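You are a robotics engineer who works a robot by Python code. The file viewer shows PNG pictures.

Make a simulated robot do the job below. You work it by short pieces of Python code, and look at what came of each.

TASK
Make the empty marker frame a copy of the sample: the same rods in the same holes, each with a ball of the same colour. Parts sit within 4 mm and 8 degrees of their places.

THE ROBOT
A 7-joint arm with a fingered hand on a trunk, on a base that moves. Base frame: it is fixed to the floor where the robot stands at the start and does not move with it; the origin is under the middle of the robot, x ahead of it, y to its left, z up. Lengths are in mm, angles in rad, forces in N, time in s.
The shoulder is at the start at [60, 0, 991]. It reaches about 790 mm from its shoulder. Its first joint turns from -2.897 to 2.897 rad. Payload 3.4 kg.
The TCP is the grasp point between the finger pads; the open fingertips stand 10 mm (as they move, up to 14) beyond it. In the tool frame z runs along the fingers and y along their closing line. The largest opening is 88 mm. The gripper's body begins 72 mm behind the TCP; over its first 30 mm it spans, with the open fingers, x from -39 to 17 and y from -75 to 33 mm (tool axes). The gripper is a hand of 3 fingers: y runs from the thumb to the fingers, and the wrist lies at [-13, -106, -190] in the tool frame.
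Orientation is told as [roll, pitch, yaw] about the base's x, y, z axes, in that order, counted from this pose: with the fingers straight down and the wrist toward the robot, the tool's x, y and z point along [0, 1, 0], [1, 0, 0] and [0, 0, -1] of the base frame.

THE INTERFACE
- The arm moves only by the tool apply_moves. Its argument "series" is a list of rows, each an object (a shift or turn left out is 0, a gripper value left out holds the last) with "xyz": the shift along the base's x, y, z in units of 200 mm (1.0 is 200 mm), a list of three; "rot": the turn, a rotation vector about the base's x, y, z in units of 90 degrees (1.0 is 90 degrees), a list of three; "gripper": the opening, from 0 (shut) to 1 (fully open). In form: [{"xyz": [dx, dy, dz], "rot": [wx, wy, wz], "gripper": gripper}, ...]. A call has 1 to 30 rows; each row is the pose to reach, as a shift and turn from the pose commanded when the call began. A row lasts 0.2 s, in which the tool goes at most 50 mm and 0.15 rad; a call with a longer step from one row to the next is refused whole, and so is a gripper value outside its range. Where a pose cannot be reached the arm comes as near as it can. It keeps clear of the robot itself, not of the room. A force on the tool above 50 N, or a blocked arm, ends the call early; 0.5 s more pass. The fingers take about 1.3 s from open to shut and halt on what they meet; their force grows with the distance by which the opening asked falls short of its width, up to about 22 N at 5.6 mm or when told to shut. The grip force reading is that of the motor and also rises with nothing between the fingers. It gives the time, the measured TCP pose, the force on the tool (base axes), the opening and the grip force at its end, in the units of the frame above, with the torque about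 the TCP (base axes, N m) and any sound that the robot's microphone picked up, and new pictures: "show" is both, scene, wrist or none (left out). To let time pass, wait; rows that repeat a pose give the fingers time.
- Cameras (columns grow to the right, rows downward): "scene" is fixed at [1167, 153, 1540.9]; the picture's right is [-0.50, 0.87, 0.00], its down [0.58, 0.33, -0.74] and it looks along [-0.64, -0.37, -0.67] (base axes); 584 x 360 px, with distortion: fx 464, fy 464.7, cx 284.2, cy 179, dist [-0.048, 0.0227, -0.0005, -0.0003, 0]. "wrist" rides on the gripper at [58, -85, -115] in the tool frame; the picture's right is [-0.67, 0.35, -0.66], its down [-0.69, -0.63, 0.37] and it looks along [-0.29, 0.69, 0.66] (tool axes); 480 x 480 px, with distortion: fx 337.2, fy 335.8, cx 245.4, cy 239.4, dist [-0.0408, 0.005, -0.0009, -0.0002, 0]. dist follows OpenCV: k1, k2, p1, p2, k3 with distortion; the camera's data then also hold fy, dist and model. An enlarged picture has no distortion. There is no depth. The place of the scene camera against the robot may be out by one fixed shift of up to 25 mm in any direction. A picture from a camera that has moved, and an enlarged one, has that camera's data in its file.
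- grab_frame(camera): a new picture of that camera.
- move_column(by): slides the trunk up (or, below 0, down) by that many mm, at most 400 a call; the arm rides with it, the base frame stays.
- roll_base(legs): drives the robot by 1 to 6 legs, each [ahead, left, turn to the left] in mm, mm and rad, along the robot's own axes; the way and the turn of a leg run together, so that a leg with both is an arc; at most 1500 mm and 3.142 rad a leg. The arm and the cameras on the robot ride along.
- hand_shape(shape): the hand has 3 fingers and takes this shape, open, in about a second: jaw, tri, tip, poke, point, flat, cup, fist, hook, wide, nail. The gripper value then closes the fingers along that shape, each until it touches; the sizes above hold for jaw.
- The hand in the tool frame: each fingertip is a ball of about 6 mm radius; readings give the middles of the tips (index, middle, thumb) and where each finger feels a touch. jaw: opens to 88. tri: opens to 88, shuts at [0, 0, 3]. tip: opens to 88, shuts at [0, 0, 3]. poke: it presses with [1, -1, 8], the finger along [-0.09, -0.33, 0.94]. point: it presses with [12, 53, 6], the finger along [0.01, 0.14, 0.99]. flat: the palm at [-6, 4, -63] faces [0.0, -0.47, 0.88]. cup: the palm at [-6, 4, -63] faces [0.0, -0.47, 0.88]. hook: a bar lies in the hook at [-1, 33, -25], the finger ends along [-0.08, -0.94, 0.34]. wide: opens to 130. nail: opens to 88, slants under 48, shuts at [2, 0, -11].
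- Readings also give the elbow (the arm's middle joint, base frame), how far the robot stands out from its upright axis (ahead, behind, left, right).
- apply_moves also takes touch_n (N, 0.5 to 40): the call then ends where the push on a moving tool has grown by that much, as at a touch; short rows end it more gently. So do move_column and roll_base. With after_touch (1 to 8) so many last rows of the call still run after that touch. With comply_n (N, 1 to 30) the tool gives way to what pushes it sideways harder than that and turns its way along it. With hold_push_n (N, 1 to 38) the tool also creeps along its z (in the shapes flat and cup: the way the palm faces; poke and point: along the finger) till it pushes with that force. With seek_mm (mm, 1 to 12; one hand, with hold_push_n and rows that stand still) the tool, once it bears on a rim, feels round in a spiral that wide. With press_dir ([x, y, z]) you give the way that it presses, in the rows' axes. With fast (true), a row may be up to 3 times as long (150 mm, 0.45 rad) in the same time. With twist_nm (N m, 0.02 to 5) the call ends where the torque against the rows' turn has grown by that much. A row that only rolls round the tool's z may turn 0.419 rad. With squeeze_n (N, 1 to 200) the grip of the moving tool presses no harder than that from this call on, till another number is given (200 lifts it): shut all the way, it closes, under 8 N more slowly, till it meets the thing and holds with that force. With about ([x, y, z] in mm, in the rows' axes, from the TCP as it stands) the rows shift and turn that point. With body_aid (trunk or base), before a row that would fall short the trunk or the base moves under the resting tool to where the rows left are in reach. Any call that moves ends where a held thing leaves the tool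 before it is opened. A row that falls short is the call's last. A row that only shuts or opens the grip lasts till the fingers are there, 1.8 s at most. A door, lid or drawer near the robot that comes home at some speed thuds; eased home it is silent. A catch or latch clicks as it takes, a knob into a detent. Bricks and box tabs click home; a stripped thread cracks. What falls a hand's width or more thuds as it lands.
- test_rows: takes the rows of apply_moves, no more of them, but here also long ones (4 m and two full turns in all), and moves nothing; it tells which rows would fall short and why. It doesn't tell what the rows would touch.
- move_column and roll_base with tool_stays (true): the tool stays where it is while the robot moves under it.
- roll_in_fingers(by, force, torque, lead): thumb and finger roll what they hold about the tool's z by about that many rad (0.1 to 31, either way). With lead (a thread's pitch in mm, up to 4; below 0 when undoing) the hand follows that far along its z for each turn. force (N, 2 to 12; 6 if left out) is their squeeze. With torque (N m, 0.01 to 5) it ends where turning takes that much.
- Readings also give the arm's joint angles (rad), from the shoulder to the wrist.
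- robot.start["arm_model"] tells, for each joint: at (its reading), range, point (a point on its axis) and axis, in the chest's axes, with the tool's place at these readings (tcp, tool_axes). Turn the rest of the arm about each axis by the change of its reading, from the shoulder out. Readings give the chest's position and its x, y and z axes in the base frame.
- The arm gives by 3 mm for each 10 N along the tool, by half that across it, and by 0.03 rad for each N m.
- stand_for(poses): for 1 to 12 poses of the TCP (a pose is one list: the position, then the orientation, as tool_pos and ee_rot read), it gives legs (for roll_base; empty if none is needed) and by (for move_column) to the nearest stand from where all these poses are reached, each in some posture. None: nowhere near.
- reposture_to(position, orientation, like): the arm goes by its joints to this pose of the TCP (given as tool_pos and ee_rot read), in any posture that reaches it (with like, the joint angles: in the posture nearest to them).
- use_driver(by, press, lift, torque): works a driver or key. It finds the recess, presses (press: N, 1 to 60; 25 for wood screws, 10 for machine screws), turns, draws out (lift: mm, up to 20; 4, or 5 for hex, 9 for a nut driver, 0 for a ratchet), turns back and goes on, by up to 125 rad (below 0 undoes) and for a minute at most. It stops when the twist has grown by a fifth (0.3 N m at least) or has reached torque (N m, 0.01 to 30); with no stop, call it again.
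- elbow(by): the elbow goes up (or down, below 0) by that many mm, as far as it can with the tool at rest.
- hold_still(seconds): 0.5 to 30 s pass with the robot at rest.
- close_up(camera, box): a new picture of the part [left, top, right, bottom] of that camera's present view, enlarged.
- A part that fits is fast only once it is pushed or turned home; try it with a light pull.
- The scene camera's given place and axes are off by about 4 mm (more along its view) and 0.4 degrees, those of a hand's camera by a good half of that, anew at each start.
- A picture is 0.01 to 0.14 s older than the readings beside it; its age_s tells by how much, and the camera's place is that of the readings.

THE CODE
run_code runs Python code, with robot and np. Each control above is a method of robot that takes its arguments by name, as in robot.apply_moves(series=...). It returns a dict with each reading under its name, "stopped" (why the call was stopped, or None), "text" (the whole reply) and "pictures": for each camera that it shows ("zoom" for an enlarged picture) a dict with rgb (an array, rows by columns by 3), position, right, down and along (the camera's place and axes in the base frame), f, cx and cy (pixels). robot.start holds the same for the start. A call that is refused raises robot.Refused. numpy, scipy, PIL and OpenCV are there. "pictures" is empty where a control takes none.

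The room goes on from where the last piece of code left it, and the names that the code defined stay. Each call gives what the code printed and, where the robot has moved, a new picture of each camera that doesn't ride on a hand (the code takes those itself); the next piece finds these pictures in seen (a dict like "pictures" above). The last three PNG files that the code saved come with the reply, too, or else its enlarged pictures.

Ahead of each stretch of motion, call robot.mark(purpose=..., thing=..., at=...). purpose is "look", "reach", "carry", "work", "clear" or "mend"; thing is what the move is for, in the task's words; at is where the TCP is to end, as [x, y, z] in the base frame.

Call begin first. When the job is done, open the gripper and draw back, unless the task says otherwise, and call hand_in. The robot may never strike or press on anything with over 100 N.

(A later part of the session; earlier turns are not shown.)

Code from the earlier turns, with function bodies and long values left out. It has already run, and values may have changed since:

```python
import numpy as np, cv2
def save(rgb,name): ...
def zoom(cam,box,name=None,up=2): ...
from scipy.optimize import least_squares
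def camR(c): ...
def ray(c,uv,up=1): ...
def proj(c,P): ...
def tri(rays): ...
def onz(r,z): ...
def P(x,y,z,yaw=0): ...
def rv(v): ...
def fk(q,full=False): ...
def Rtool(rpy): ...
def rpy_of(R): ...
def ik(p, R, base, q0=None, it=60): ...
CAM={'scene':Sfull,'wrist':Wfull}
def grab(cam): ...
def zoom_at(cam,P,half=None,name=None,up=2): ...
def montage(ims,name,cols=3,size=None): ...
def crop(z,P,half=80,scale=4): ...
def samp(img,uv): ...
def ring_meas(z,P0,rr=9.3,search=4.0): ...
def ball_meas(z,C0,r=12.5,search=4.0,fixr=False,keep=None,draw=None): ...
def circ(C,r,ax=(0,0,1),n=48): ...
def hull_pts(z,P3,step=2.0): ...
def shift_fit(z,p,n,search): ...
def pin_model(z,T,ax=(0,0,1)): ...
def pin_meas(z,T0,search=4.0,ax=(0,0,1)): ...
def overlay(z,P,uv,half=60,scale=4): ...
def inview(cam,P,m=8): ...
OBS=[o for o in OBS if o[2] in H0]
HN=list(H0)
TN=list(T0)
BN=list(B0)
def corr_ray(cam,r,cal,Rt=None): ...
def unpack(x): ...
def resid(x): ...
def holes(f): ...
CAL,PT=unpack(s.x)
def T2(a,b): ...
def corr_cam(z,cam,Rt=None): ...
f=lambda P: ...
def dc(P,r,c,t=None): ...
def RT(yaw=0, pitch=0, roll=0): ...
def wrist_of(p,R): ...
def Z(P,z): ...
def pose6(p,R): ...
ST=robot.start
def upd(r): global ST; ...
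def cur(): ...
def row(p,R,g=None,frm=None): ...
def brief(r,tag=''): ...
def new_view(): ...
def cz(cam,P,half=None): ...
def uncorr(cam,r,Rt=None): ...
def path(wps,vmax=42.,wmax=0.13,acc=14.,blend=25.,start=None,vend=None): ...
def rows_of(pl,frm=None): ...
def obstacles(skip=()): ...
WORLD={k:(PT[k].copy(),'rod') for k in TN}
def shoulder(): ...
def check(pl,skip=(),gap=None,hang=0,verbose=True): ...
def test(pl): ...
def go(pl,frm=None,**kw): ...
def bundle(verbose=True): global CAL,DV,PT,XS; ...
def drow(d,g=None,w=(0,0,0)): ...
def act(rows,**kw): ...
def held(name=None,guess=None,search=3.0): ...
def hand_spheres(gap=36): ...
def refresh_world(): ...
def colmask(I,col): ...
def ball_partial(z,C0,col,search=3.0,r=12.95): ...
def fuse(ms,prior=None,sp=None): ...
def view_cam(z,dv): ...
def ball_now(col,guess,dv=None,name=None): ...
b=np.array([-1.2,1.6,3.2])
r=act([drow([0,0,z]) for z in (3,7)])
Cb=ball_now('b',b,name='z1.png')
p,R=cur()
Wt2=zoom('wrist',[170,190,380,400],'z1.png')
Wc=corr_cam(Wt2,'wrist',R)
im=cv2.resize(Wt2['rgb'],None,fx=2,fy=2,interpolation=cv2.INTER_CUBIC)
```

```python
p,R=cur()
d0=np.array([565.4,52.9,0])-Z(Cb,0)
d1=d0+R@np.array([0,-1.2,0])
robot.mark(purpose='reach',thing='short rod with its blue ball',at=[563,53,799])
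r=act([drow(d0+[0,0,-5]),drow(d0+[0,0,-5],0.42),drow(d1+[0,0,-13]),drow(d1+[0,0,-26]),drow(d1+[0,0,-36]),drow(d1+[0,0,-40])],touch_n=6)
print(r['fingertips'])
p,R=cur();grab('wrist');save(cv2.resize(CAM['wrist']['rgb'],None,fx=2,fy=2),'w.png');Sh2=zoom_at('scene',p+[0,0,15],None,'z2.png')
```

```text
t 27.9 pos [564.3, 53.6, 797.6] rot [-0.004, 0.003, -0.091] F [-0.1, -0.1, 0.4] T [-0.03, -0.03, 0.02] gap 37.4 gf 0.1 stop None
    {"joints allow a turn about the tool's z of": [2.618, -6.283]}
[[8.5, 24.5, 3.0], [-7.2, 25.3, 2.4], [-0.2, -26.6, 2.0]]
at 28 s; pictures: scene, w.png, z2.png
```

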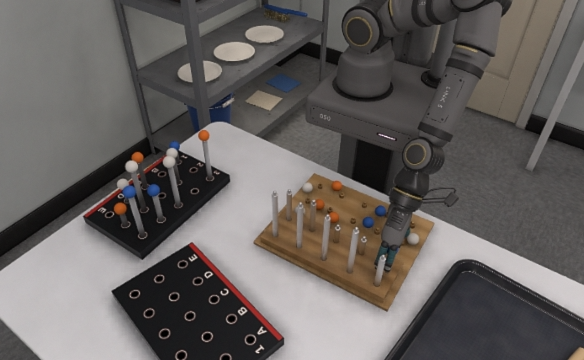

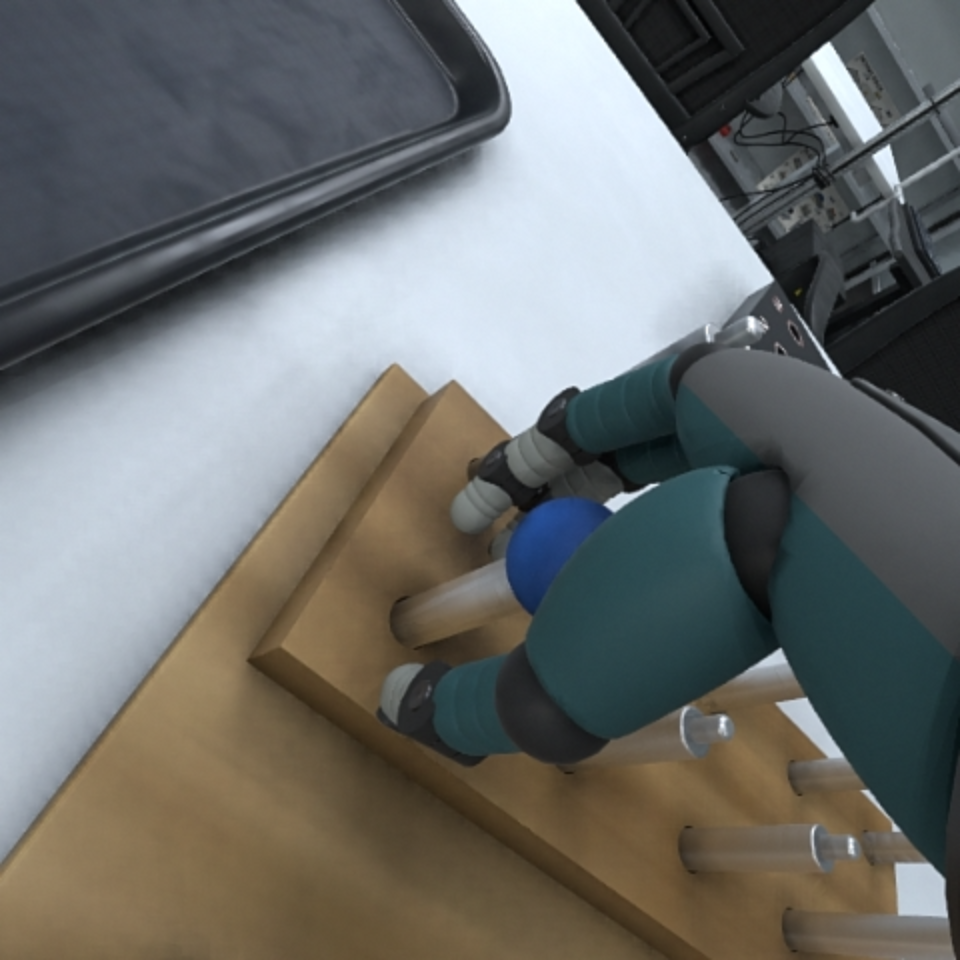

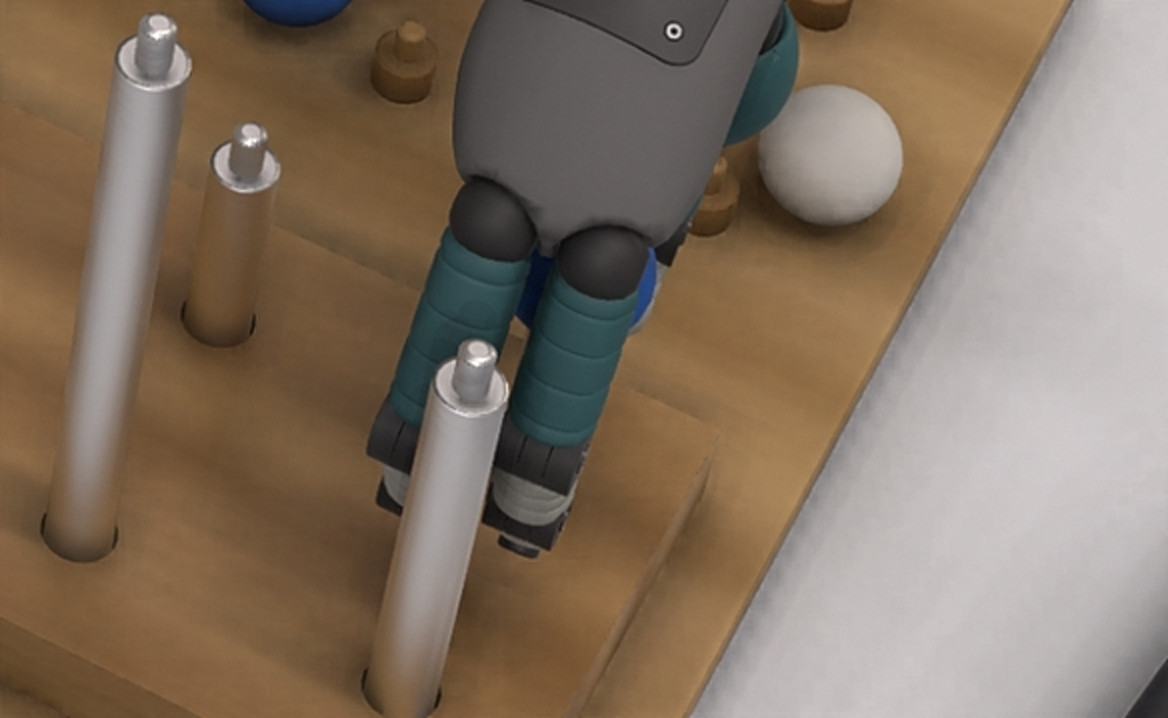

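```python
def hidden(Pw,p,R,gap,margin=2.0):
    o=p+R@np.array([58,-85,-115.]);S=hand_spheres(gap)[:-19];C=p+S[:,:3]@R.T;d=Pw-o;L=np.linalg.norm(d);d/=L
    t=(C-o)@d;dist=np.linalg.norm(C-o-t[:,None]*d,axis=1)
    return bool(((dist<S[:,3]+margin)&(t<L)&(t>0)).any())
def locate(pins=(),rings=(),balls=(),add=True,verbose=True,maxn=7):
    """pose error of the hand from known things in the wrist picture"""
    v=new_view();p,R=cur();gap=ST.get('finger_gap',20);ms=[]
    c=[(np.linalg.norm(PT[k]-p),k,t) for t,ks in (('pin',pins),('ring',rings),('ball',balls)) for k in ks if inview('wrist',PT[k],14) and not hidden(PT[k],p,R,gap,4 if t!='ball' else 6)]
    for _,k,t in sorted(c):
        if len(ms)>=maxn:break
        z,zc=cz('wrist',PT[k],48 if t=='ball' else None)
        if t=='pin': m=pin_meas(zc,PT[k],3.0);ok=m['score']>3.5
        elif t=='ring': m=ring_meas(zc,PT[k],9.16);ok=m is not None and m['n']>45 and abs(m['r']-9.16)<0.15
        else: m=ball_meas(zc,PT[k],13,3.0);ok=m['n']>65 and abs(m['r']-12.95)<0.25
        if ok: ms.append((k,m['ray']))
    def res(x):
        Rd=rv(x[3:]);out=[]
        for k,(o,d) in ms:
            o2=p+x[:3]+Rd@(o-p);d2=Rd@d;e=PT[k]-o2;out.append((e-d2*(e@d2))/0.12)
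        return np.r_[np.concatenate(out) if out else [],x/([0.9]*3+[0.0012]*3)]
    s=least_squares(res,np.zeros(6),loss='soft_l1',x_scale=[1,1,1,.001,.001,.001]);E=np.linalg.norm(s.fun[:-6].reshape(-1,3),axis=1)*0.12
    if verbose: print('locate',s.x[:3],np.degrees(s.x[3:]),{k:round(e,2) for (k,_),e in zip(ms,E)})
    if add:
        for (k,r_),e in zip(ms,E):
            if e<0.3: OBS.append(('wrist',v,k,uncorr('wrist',r_,R)))
    return s.x
PINS=[k for k in TN if k!='S3'];BALLS=[k for k in BN if k!='b3']
dv=locate(PINS,HN,BALLS)
p,R=cur();Cb=ball_now('b',R.T@(np.array([565.4,52.9,831.3])-p),dv,'z1.png')
print('rod in tool',R.T@(Z(PT['S3'],795)-p-dv[:3]))
```

```text
locate [0. 0. 0.] [0. 0. 0.] {}
ball [565.77  52.58 832.08] in tool [ -1.02   1.45 -34.48] n 91 31 miss 0.09
rod in tool [-0.55  1.2   2.6 ]
at 28 s; pictures: z1.png
```

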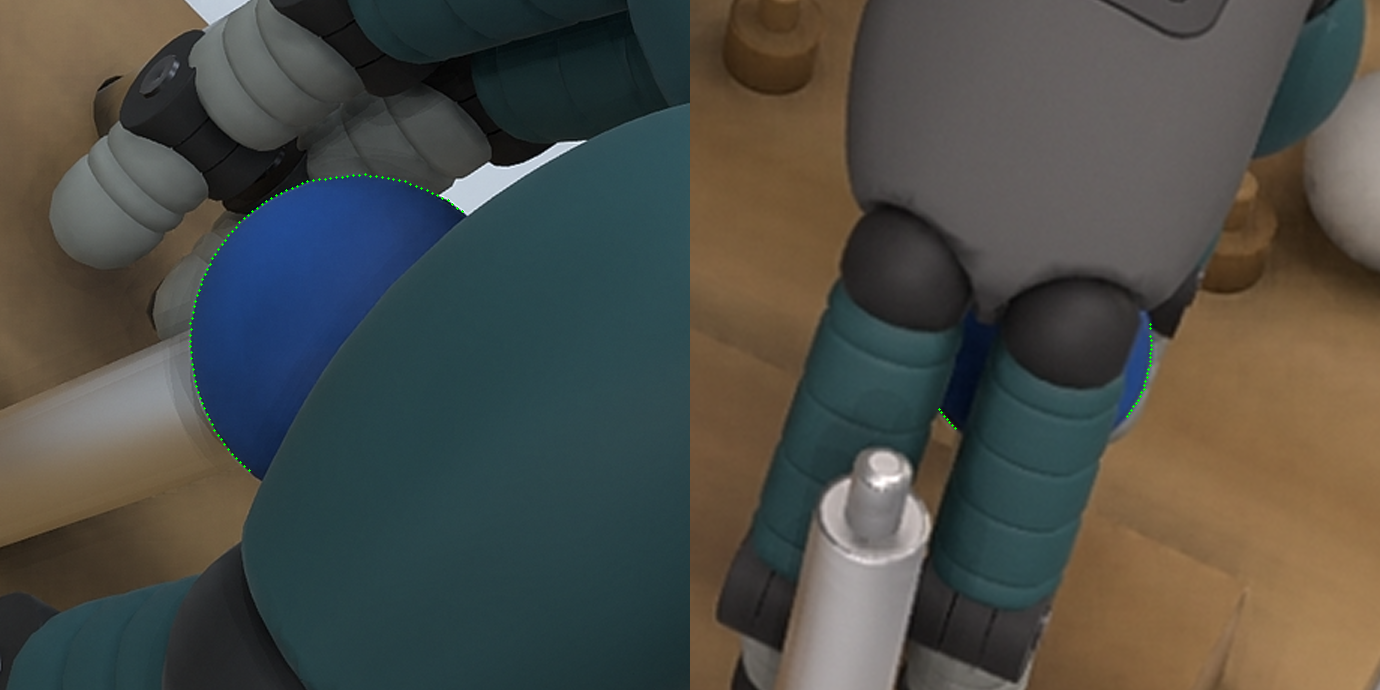

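```python
def hand_spheres(gap=36):
    S=[];h=gap/2+6.5
    def cap(a,b,ra,rb,n=6):
        for t in np.linspace(0,1,n): S.append(np.r_[np.array(a)*(1-t)+np.array(b)*t,ra*(1-t)+rb*t])
    py=38+(h-26.3)*(0.55 if h<26.3 else 0.42)
    for x0,x1 in ((7.3,11),(-7.3,-11)):
        dip=[x0*1.3,h+8.3-(h-26.3)*(0.15 if h<26.3 else 0.25),-8];pip=[x1,py,-29];cap([x0,h,3.3],dip,6.3,7.5,3);cap(dip,pip,7.5,8,4);cap(pip,[x1,26,-68],8,9)
    ip=[1,-h-5,-12];cap([0,-h,3.3],ip,6.5,8.5,3);cap(ip,[2,-33,-43],8.5,10);cap([2,-33,-43],[3,-27,-60],10,14,3);cap([3,-27,-60],[3,-20,-78],14,14,3)
    for x in (-22,0):
        cap([x,10,-88],[x,-58,-92],17,17,3)
    cap([-13,-25,-105],[-13,-64,-134],28,42);cap([-13,-64,-134],[-13,-106,-190],42,48);S.append([62,-95,-125,24])
    return np.array(S)
p,R=cur()
for k in PINS:
    if inview('wrist',PT[k],14):
        z,zc=cz('wrist',PT[k]);m=pin_meas(zc,PT[k],3.0);print(k,hidden(PT[k],p,R,37,4),m['score'].round(1),m['P']-PT[k])
r=act([drow([0,0,0],0.0)],squeeze_n=9);print(r['fingertips'])
p,R=cur();Cb=ball_now('b',R.T@(Cb-p),None,'z1.png');Wt2=zoom('wrist',[170,200,340,370],'z2.png')
```

```text
S1 False 5.4 [-0.29 -0.82  1.54]
S2 True 4.8 [-0.04 -0.82  1.19]
M3 True 5.2 [ 0.55 -0.01  1.64]
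 t 30.3 pos [564.5, 53.4, 797.4] rot [-0.004, 0.003, -0.091] F [0.7, 0.7, -1.2] T [0.01, -0.01, 0.01] gap 5.9 gf 6.2 stop None
    {'mean force': [-0.02, 0.11, 0.24], 'touch': [[3.9, 4.0, 3.6], [-5.4, 3.4, 3.1], [-0.3, -6.4, 2.3]], "joints allow a turn about the tool's z of": [2.618, -6.283]}
[[6.9, 6.1, 2.7], [-6.9, 6.7, 4.8], [0.8, -10.1, 2.2]]
ball [566.33  51.91 833.18] in tool [ -1.46   1.85 -35.78] n 80 None miss None
at 30 s; pictures: scene, z1.png, z2.png
```

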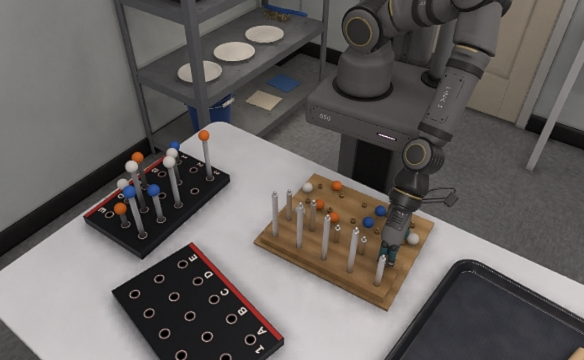

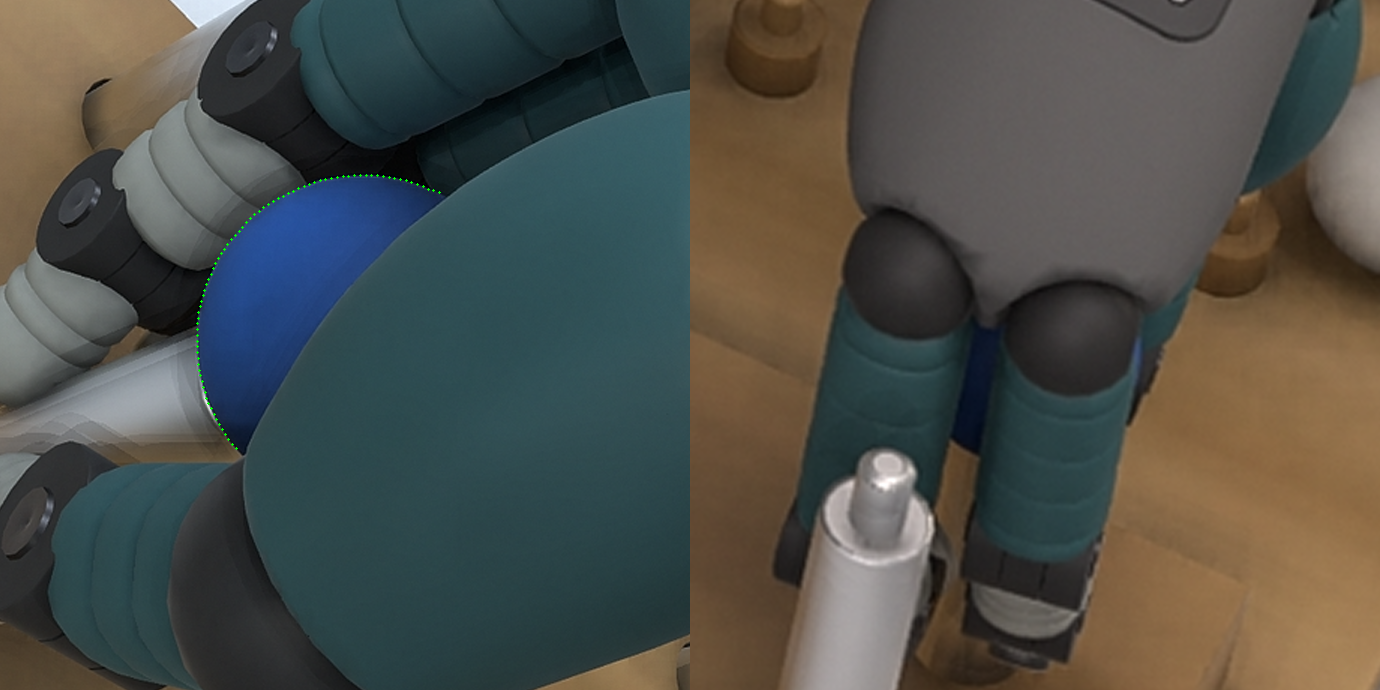

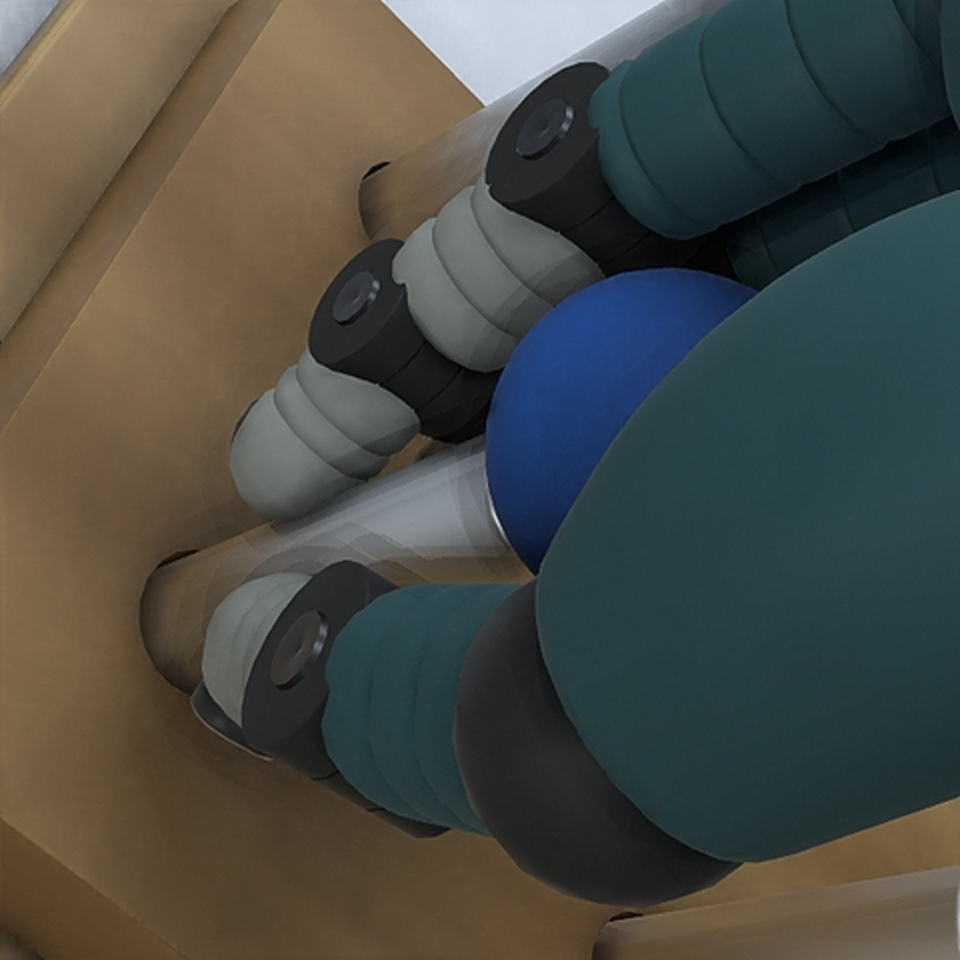

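```python
def check(pl,skip=(),gap=None,hang=None,verbose=True):
    """hang: (top,bottom) of the held thing along the vertical, relative to the TCP (down positive)"""
    N,O=obstacles(skip);best=(1e9,);besth=(1e9,);wd=[]
    for i in range(len(pl)):
        for t in ((0.25,0.5,0.75,1) if i else (1,)):
            p=pl[i][0]*t+pl[i-1][0]*(1-t);R=pl[i][1];S=hand_spheres(gap if gap is not None else max(6,pl[i][2]*87));C=p+S[:,:3]@R.T;rr=S[:,3]
            D=np.linalg.norm(C[:,None]-O[None,:,:3],axis=2)-rr[:,None]-O[None,:,3];a,b_=np.unravel_index(D.argmin(),D.shape)
            if D[a,b_]<best[0]:best=(float(round(D[a,b_],1)),'row',i,N[b_],(R.T@(C[a]-p)).round(0).tolist())
            if hang is not None:
                zz=np.linspace(hang[0],hang[1],25);C=p-np.outer(zz,[0,0,1]);rr=np.r_[13,np.full(24,6)]
                D=np.linalg.norm(C[:,None]-O[None,:,:3],axis=2)-rr[:,None]-O[None,:,3];a,b_=np.unravel_index(D.argmin(),D.shape)
                if D[a,b_]<besth[0]:besth=(float(round(D[a,b_],1)),'row',i,N[b_])
        wd.append(np.linalg.norm(wrist_of(p,R)-shoulder()))
    if verbose: print('rows',len(pl),'hand',best,'held',besth,'wrist dist',int(min(wd)),int(max(wd)))
    return min(best[0],besth[0]),min(wd),max(wd)
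WORLD.pop('S3');refresh_world()
p,R=cur();Rp=RT(-19);hov=PT['A1']+[0,0,46]-Rp@np.array([-0.6,0.5,0])
pl=path([(p+[0,0,55],R,0,22),([590,105,915],RT(-8),0,50),([750,40,900],RT(-14),0,70),(hov+[0,0,30],Rp,0,25),(hov,Rp,0)],vmax=38,acc=9)
check(pl,gap=6,hang=(-35,38))
for a in pl[:6]:print(a[0])
if test(pl):
    robot.mark(purpose='carry',thing='short rod with blue ball to hole A1',at=[843,-104,794])
    r=go(pl);print(hov,r['joint angles'],r['fingertips'])
    p,R=cur();grab('wrist');save(cv2.resize(CAM['wrist']['rgb'],None,fx=2,fy=2),'w.png');Sh2=zoom_at('scene',p+[0,0,-20],None,'z2.png');Wt2=zoom_at('wrist',p+[0,0,-30],50,'z1.png')
```

```text
rows 17 hand (14.7, 'row', 2, 'M3', [11.0, 29.0, -29.0]) held (27.5, 'row', 6, 'M3') wrist dist 344 547
[564.5   53.4  803.66]
[564.5   53.4  818.86]
[565.08  54.58 842.91]
[572.2   68.98 871.3 ]
[587.    90.12 898.4 ]
[620.84  91.45 911.04]
every row is in reach
 t 34.7 pos [843.6, -102.2, 824.7] rot [0.003, -0.001, -0.332] F [0.2, -0.2, -0.8] T [0.01, -0.01, -0.02] gap 4.7 gf 9.8 stop None
    {'touch': [[3.9, 4.0, 2.4], [-5.6, 4.0, 2.8], [0.1, -5.4, 1.9]], "joints allow a turn about the tool's z of": [0.175, -0.175]}
[ 843.18 -103.36  823.17] [2.639, -1.4, 2.354, 0.871, 0.644, 0.51, 0.363] [[6.9, 6.1, 2.7], [-6.9, 6.7, 4.8], [0.8, -10.1, 2.2]]
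at 35 s; pictures: scene, w.png, z2.png, z1.png
```

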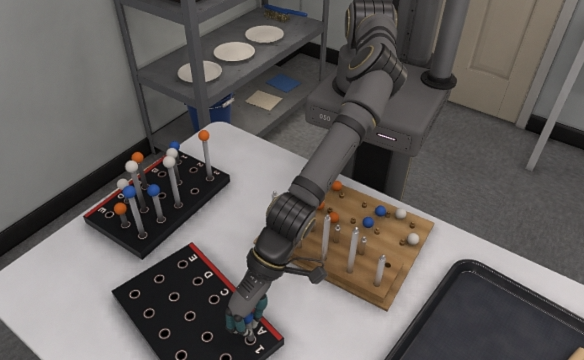

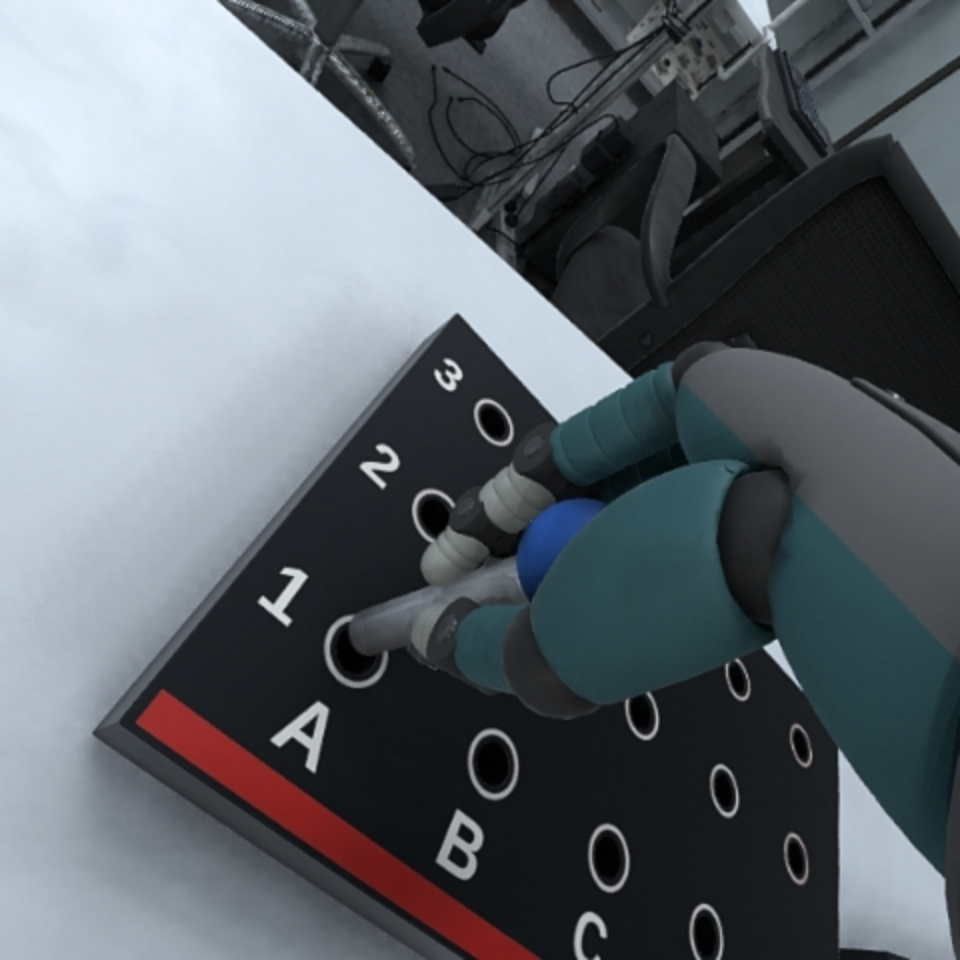

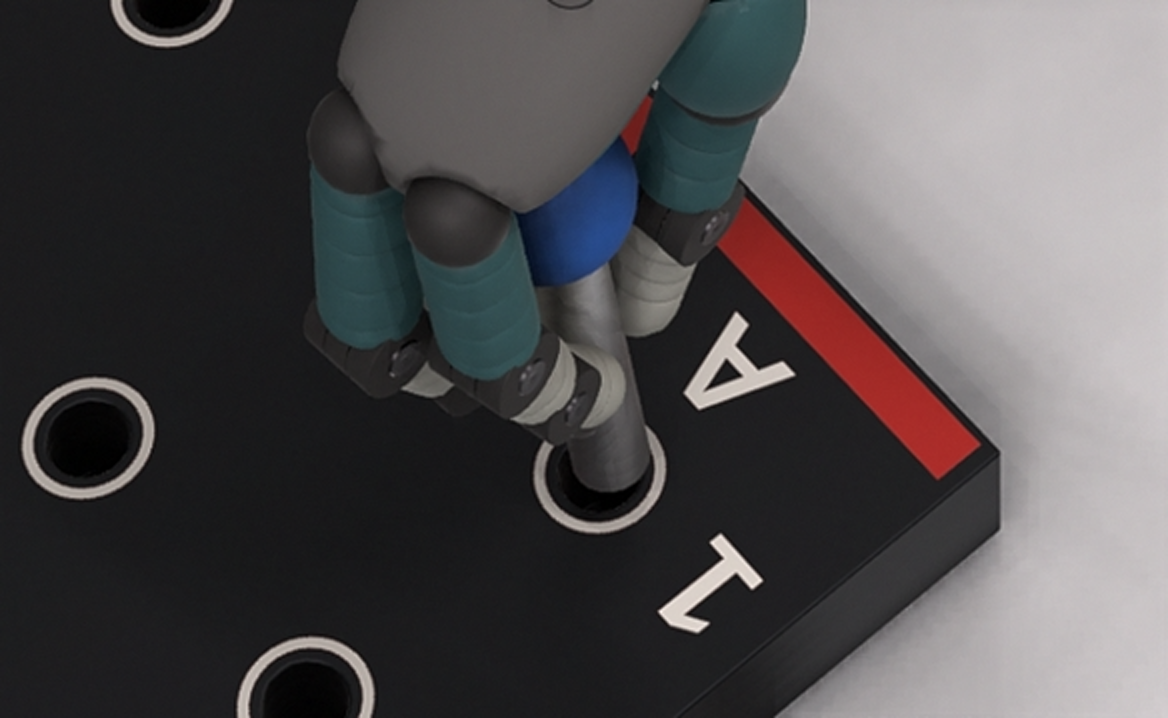

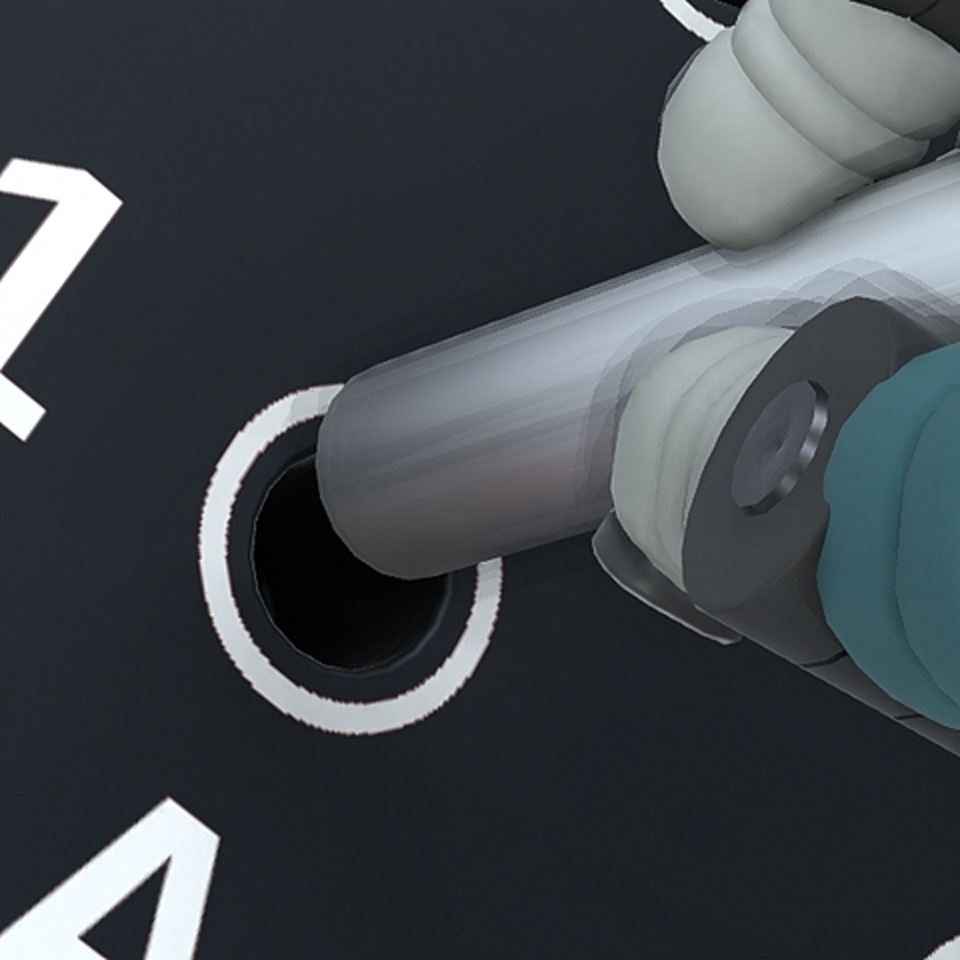

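```python
def end_model(z,B,ax,L=22):
    ax=np.array(ax,float)/np.linalg.norm(ax);B=np.array(B,float)
    P3=np.vstack([circ(B+ax*h,r,ax) for h,r in ((0,5.95),(L,5.95))]);p_,n_,h=hull_pts(z,P3)
    up_=proj(z,B+ax*10)[0]-proj(z,B)[0];up_/=np.linalg.norm(up_);k=n_@up_<0.15;k2=n_@up_<-0.3
    return np.r_[p_[k],p_[k2]],np.r_[n_[k],n_[k2]]
def end_meas(z,B0_,ax,search=5.0,L=22):
    B=np.array(B0_,float);D=np.linalg.norm(B-z['position'])
    for sr in (search,0.8):
        p_,n_=end_model(z,B,ax,L);s_,v_,p_=shift_fit(z,p_,n_,sr*z['f']/D);r_=ray(z,proj(z,B)[0]+s_);B=r_[0]+r_[1]*D
    return dict(P=B,ray=r_,score=v_,uv=p_+s_)
def rod_now(col,Bt,Ct,dv,name='z1.png',search=5.0):
    """Bt, Ct: guesses of the rod's lower end and ball centre in the tool frame"""
    p,R=cur();pp=p+dv[:3];B=pp+R@Bt;C=pp+R@Ct;ims=[]
    zw=view_cam(zoom_at('wrist',C,70),dv);mw=ball_partial(zw,C,col);ms=None
    if inview('scene',C,6): z,zs=cz('scene',C);ms=ball_partial(zs,C,col)
    if ms is not None and (ms['n']<25 or np.linalg.norm(tri([mw['ray'],ms['ray']])[1][0])>0.5): ms=None
    Cb=fuse([mw,ms],C,1.5 if ms is None else 3.0);ax=(Cb-B)/np.linalg.norm(Cb-B)
    zwb=view_cam(zoom_at('wrist',B),dv);zsb=cz('scene',B)[1] if inview('scene',B,3) else None
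    for it in range(2):
        e1_=end_meas(zwb,B,ax,search if it==0 else 1.5);e2_=end_meas(zsb,B,ax,search if it==0 else 1.5,12) if zsb is not None else None
        miss=None
        if e2_ is not None:
            B2,e=tri([e1_['ray'],e2_['ray']]);miss=np.linalg.norm(e[0])*2
        if e2_ is None or miss>0.9: B2=onz(e1_['ray'],(pp+R@Bt)[2])
        B=B2;ax=(Cb-B)/np.linalg.norm(Cb-B)
    ims=[overlay(zwb,B,e1_['uv'],150,1.6),overlay(zw,C,proj(zw,mw['pts']),230,1.04)]
    if e2_ is not None: ims.append(overlay(zsb,B,e2_['uv'],80,3))
    montage(ims,name,3)
    print('end',B,'tool',R.T@(B-pp),'miss',None if miss is None else round(miss,2),'| ball',Cb,'tool',R.T@(Cb-pp),'scene' if ms else 'wrist only','| len',np.linalg.norm(Cb-B).round(1),'lean deg',np.degrees(ax[:2]))
    return B,Cb
dv=locate(PINS,HN,BALLS)
B,Cb=rod_now('b',np.array([-0.6,0.5,38]),np.array([-1,1.5,-35]),dv)
print('hole',PT['A1'],'diff',PT['A1']-B)
```

```text
locate [ 0.01  0.6  -1.3 ] [ 0.06  0.02 -0.01] {'A1': np.float64(0.03), 'A3': np.float64(0.02), 'C1': np.float64(0.02), 'D2': np.float64(0.04), 'E2': np.float64(0.01), 'E3': np.float64(0.05)}
end [ 845.06 -100.47  787.52] tool [ 1.43  0.97 35.89] miss 0.01 | ball [ 845.83 -106.89  857.35] tool [ -4.18   3.86 -33.95] scene | len 70.1 lean deg [ 0.62 -5.25]
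hole [ 843.46 -104.09  777.17] diff [ -1.6   -3.62 -10.35]
at 35 s; pictures: z1.png
```

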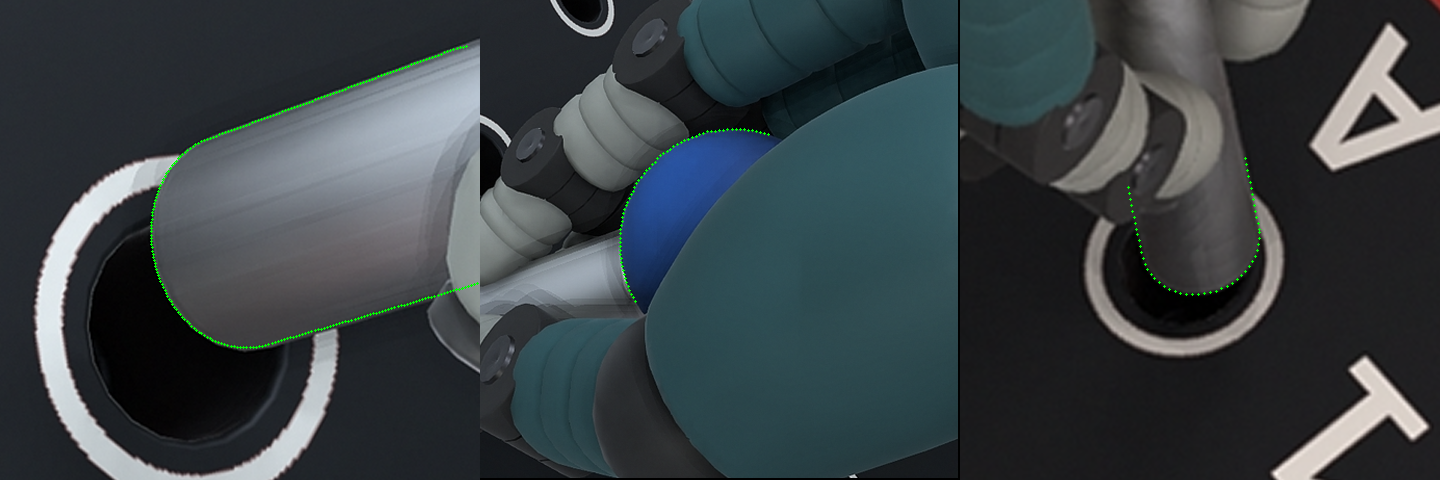

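```python
def upright(B,Cb,goal,dv):
    p,R=cur();pp=p+dv[:3];ax=(Cb-B)/np.linalg.norm(Cb-B);w_=np.cross(ax,[0,0,1]);w_*=np.arcsin(np.linalg.norm(w_))/max(np.linalg.norm(w_),1e-9)
    pn=goal+rv(w_)@(pp-B)
    return pn-pp,w_,R.T@(B-pp),R.T@(Cb-pp)
d,w_,Bt,Ct=upright(B,Cb,PT['A1']+[0,0,4.5],dv);print(d,w_)
rows=[drow(d*0.5,None,w_*0.5),drow(d,None,w_)]
t=robot.test_rows(series=rows+[drow(d+[0,0,-30],None,w_)]);print(t['text'])
if t['text'].startswith('every'):
    r=act(rows);dv=locate(PINS,HN,BALLS);B,Cb=rod_now('b',Bt,Ct,dv,search=3);print('diff',PT['A1']-B)
```

```text
[-1.99 -0.33 -5.92] [-0.09 -0.01  0.  ]
every row is in reach
fingertips at the last pose, as now bent (base frame): [[848.0, -99.0, 786.0], [844.0, -112.0, 786.0], [831.0, -99.0, 787.0]]
 t 35.7 pos [840.3, -102.3, 819.3] rot [-0.081, -0.041, -0.33] F [-0.3, -0.5, -1.0] T [-0.02, 0.0, 0.01] gap 5.0 gf 8.9 stop None
    {'touch': [[4.3, 3.5, 3.1], [-5.5, 3.8, 3.7], [-0.4, -5.8, 1.7]], "joints allow a turn about the tool's z of": [0.0, -0.349]}
locate [ 1.29 -0.45 -1.63] [ 0.07  0.01 -0.03] {'A1': np.float64(0.03), 'C1': np.float64(0.02), 'A3': np.float64(0.02), 'D1': np.float64(0.02), 'D2': np.float64(0.02), 'E3': np.float64(0.04)}
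end [ 842.33 -104.53  782.46] tool [ 1.41 -0.16 35.23] miss 0.01 | ball [ 842.96 -103.84  852.39] tool [ -3.39   3.07 -34.47] scene | len 69.9 lean deg [0.51 0.56]
diff [ 1.13  0.44 -5.29]
at 36 s; pictures: scene, z1.png
```

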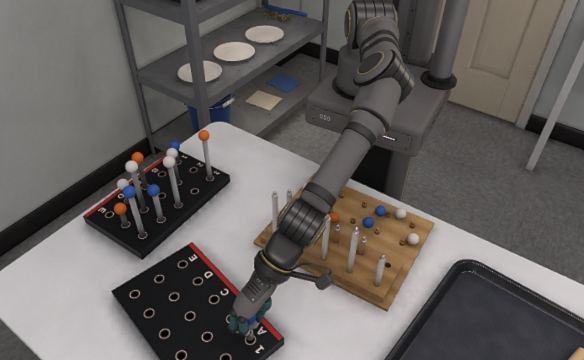

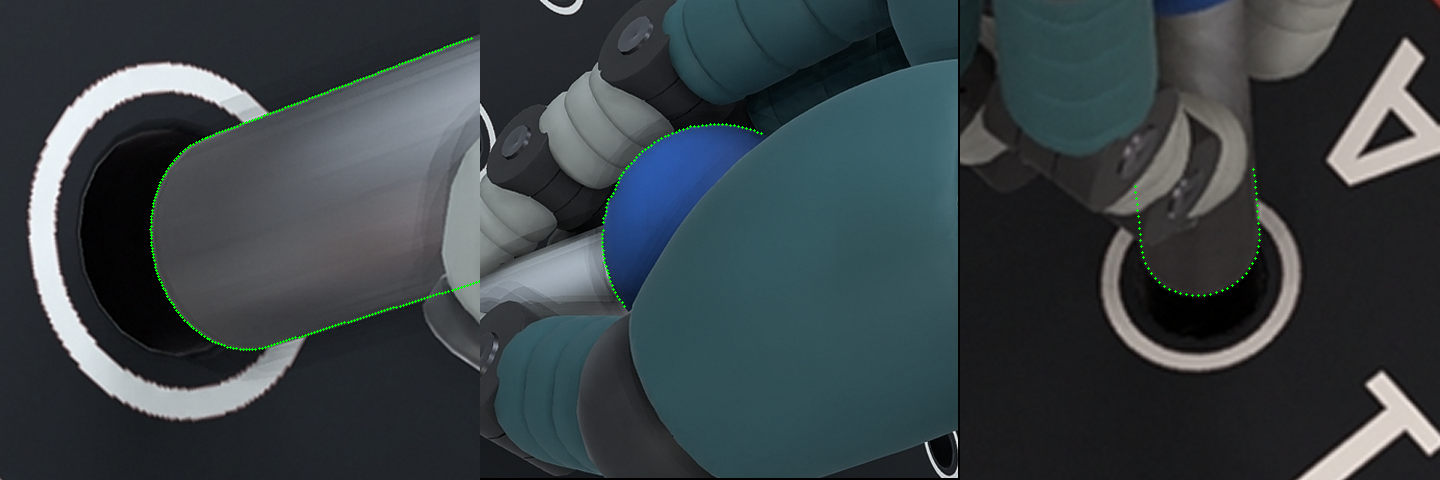

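```python
dxy=(PT['A1']-B)[:2]
robot.mark(purpose='work',thing='set the short rod into hole A1',at=[842,-102,794])
r=act([drow([*dxy,-z]) for z in (1,3.5,6,9,13,17,21,24,26,28)],touch_n=3)
dv=locate(PINS,HN,BALLS);p,R=cur();Cb=ball_now('b',Ct,dv,'z1.png');Sh2=zoom_at('scene',p,None,'z2.png')
```

```text
t 38.3 pos [842.0, -102.0, 795.2] rot [-0.08, -0.042, -0.33] F [1.0, -0.5, -0.4] T [0.02, -0.01, -0.01] gap 5.5 gf 8.7 stop stopped in row 10: the force on the tool changed by as much as was asked; the commanded pose now lies on the row's line, as far along as the tool got
    {'touch': [[4.0, 4.4, 2.5], [-5.7, 4.2, 4.6], [-0.9, -6.2, 2.2]], "joints allow a turn about the tool's z of": [0.0, -0.175], 'stopped in row 10': "the force on the tool changed by as much as was asked; the commanded pose now lies on the row's line, as far along as the tool got"}
locate [ 0.06 -0.19  0.74] [-0.    0.05  0.03] {'A3': np.float64(0.05), 'C1': np.float64(0.09), 'D2': np.float64(0.01), 'E2': np.float64(0.02), 'E3': np.float64(0.03)}
ball [ 843.78 -103.11  828.38] in tool [ -3.12   3.43 -32.93] n 73 51 miss 0.1
at 38 s; pictures: scene, z1.png, z2.png
```

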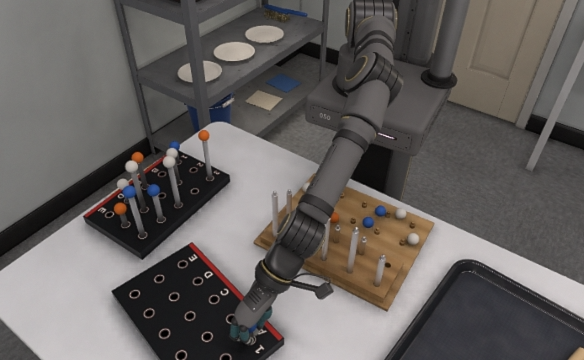

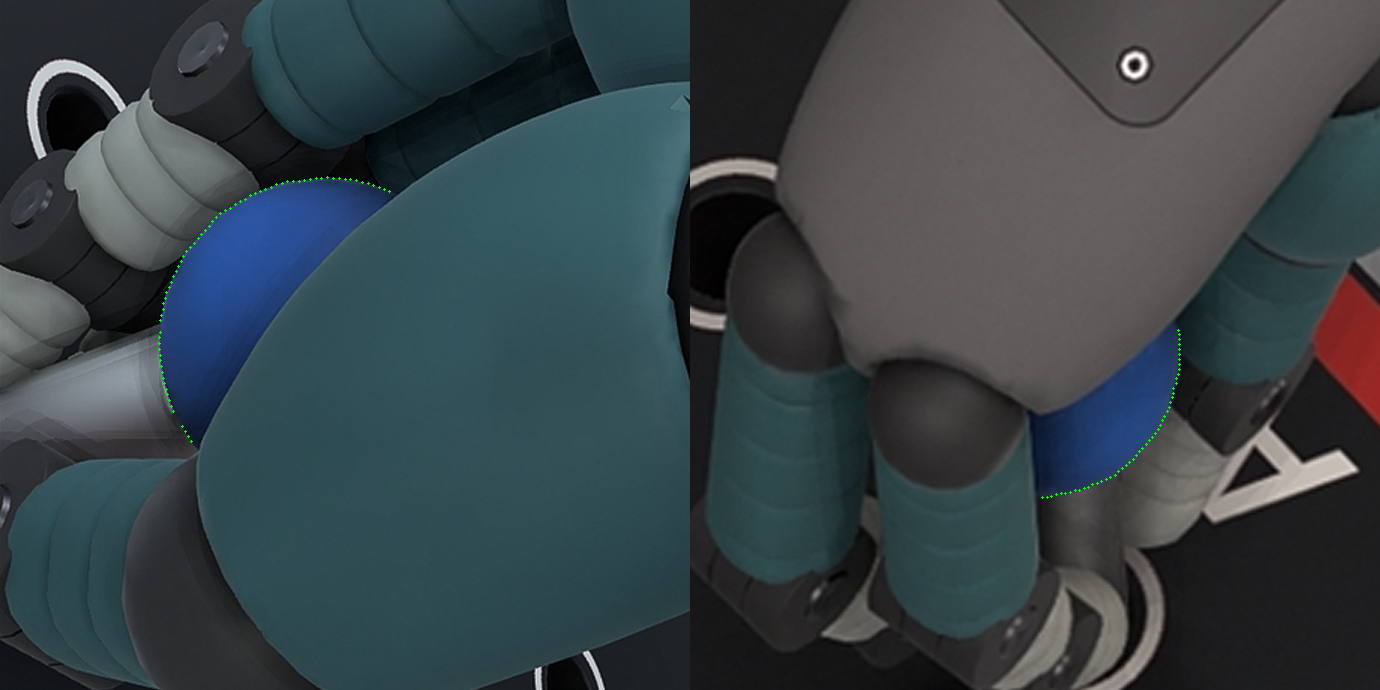

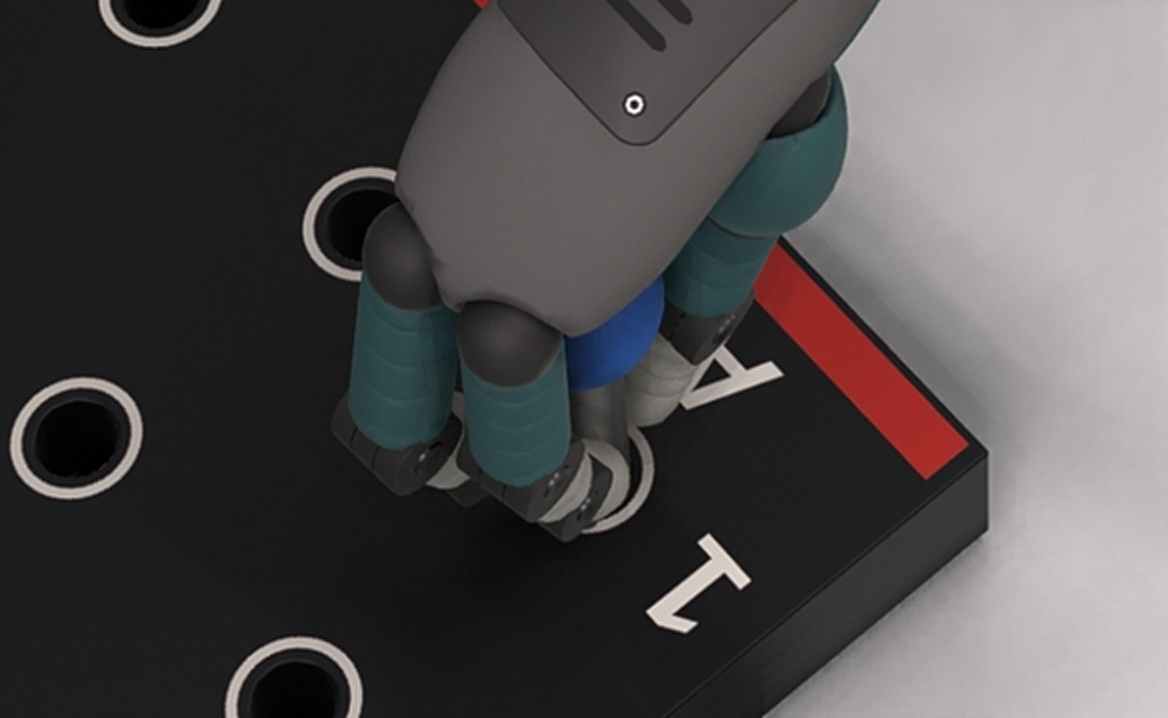

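```python
robot.mark(purpose='work',thing='press the short rod home in A1 and try a light pull',at=[842,-102,795])
r=act([drow([0,0,-z]) for z in (2,4,5.5,7)],touch_n=12,squeeze_n=16)
Cb=ball_now('b',Ct)
r=act([drow([0,0,z]) for z in (2.5,5)],touch_n=4)
Cb=ball_now('b',Ct,name='z1.png')
```

```text
t 39.3 pos [840.7, -100.8, 793.9] rot [-0.079, -0.044, -0.328] F [-5.6, 1.1, 7.4] T [0.01, -0.04, -0.03] gap 5.3 gf 16.0 stop None
    {'touch': [[5.2, 4.4, 3.1], [-6.7, 3.0, -1.8], [-1.7, -1.9, 0.9]], "joints allow a turn about the tool's z of": [0.0, 0.0]}
ball [ 846.37 -103.37  827.65] in tool [ -3.24   7.68 -33.29] n 9 41 miss 0.97
 t 40.7 pos [838.7, -100.6, 793.4] rot [-0.076, -0.039, -0.327] F [-4.6, 1.6, 2.5] T [0.07, 0.02, 0.01] gap 4.0 gf 15.6 stop stopped in row 2: the force on the tool changed by as much as was asked; the commanded pose now lies on the row's line, as far along as the tool got
    {'touch': [[6.0, 7.0, 4.4], [-5.9, 4.5, -2.0], [-0.9, -1.3, 0.8]], "joints allow a turn about the tool's z of": [0.0, 0.0], 'stopped in row 2': "the force on the tool changed by as much as was asked; the commanded pose now lies on the row's line, as far along as the tool got"}
ball [ 845.29 -103.4   825.79] in tool [ -2.97   8.4  -31.96] n 9 47 miss 0.6
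at 41 s; pictures: scene, z1.png
```

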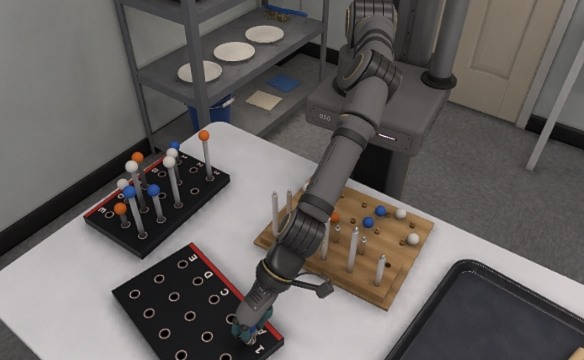

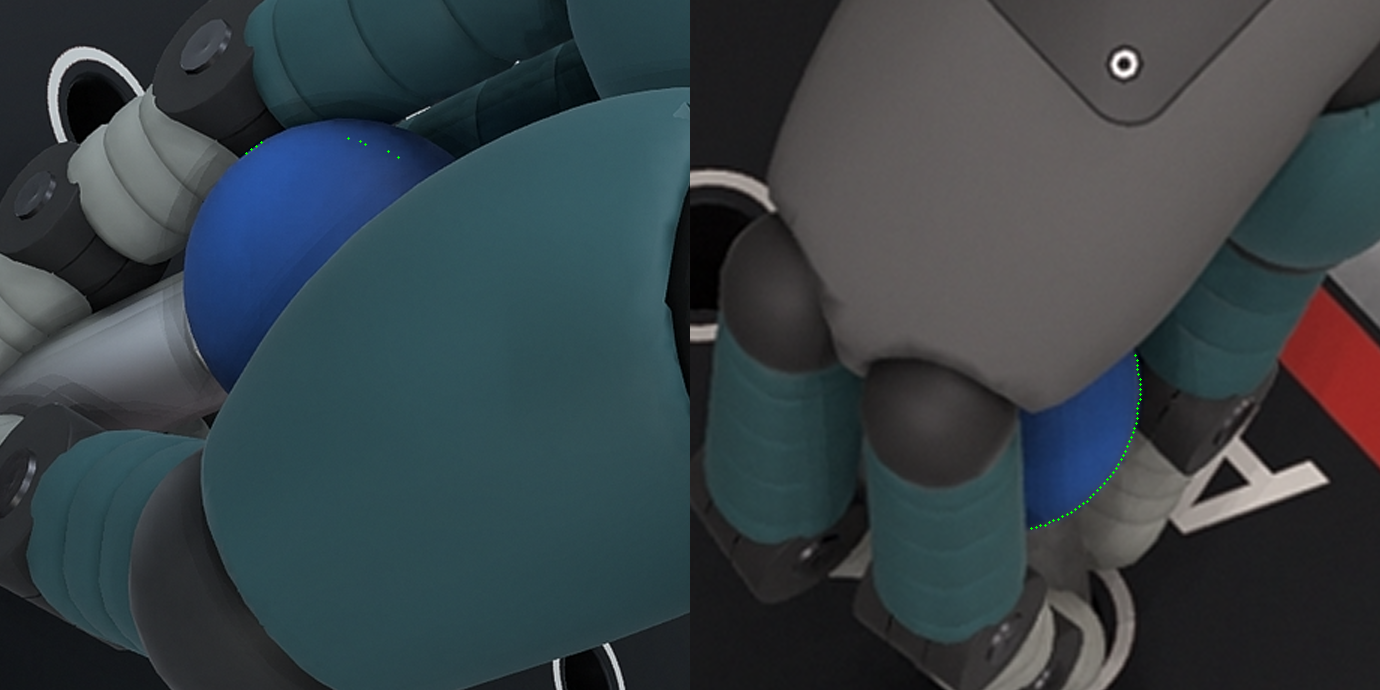

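```python
r=act([drow([0.6,-0.2,0.8],0.0),drow([0.6,-0.2,0.8],0.0)],squeeze_n=6);print(r['fingertips'])
p,R=cur()
def ball_scene(col,C,search=4.0):
    z,zs=cz('scene',C);ms=ball_partial(zs,C,col,search);return ms,zs
Ct2=np.array([-3,7,-33.]);Cb=ball_now('b',Ct2)
r=act([drow([0,0,z]) for z in (2,4)],touch_n=5)
Cb=ball_now('b',Ct2,name='z1.png')
```

```text
t 41.6 pos [838.8, -103.3, 794.5] rot [-0.079, -0.036, -0.328] F [-5.7, -0.3, 1.8] T [0.02, 0.08, 0.02] gap 2.8 gf 6.4 stop None
    {'touch': [[6.1, 6.8, 4.7], [-5.4, 4.3, 1.2], [0.6, -1.4, 1.7]], "joints allow a turn about the tool's z of": [0.0, -0.175]}
[[8.8, 8.4, 4.5], [-7.9, 0.5, 0.2], [0.6, -6.4, 0.9]]
ball [ 846.4  -102.58  827.71] in tool [  0.52   8.15 -33.08] n 85 53 miss 0.25
 t 42.5 pos [841.0, -102.7, 794.4] rot [-0.077, -0.035, -0.33] F [-2.9, 0.3, -3.5] T [0.05, -0.01, -0.03] gap 3.0 gf 5.9 stop None
    {'touch': [[6.3, 7.3, 3.4], [-4.7, 3.6, -0.5], [0.4, -3.3, 1.8]], "joints allow a turn about the tool's z of": [0.0, -0.175]}
ball [ 847.35 -101.88  829.45] in tool [  0.15   6.97 -34.94] n 76 57 miss 0.4
at 42 s; pictures: scene, z1.png
```

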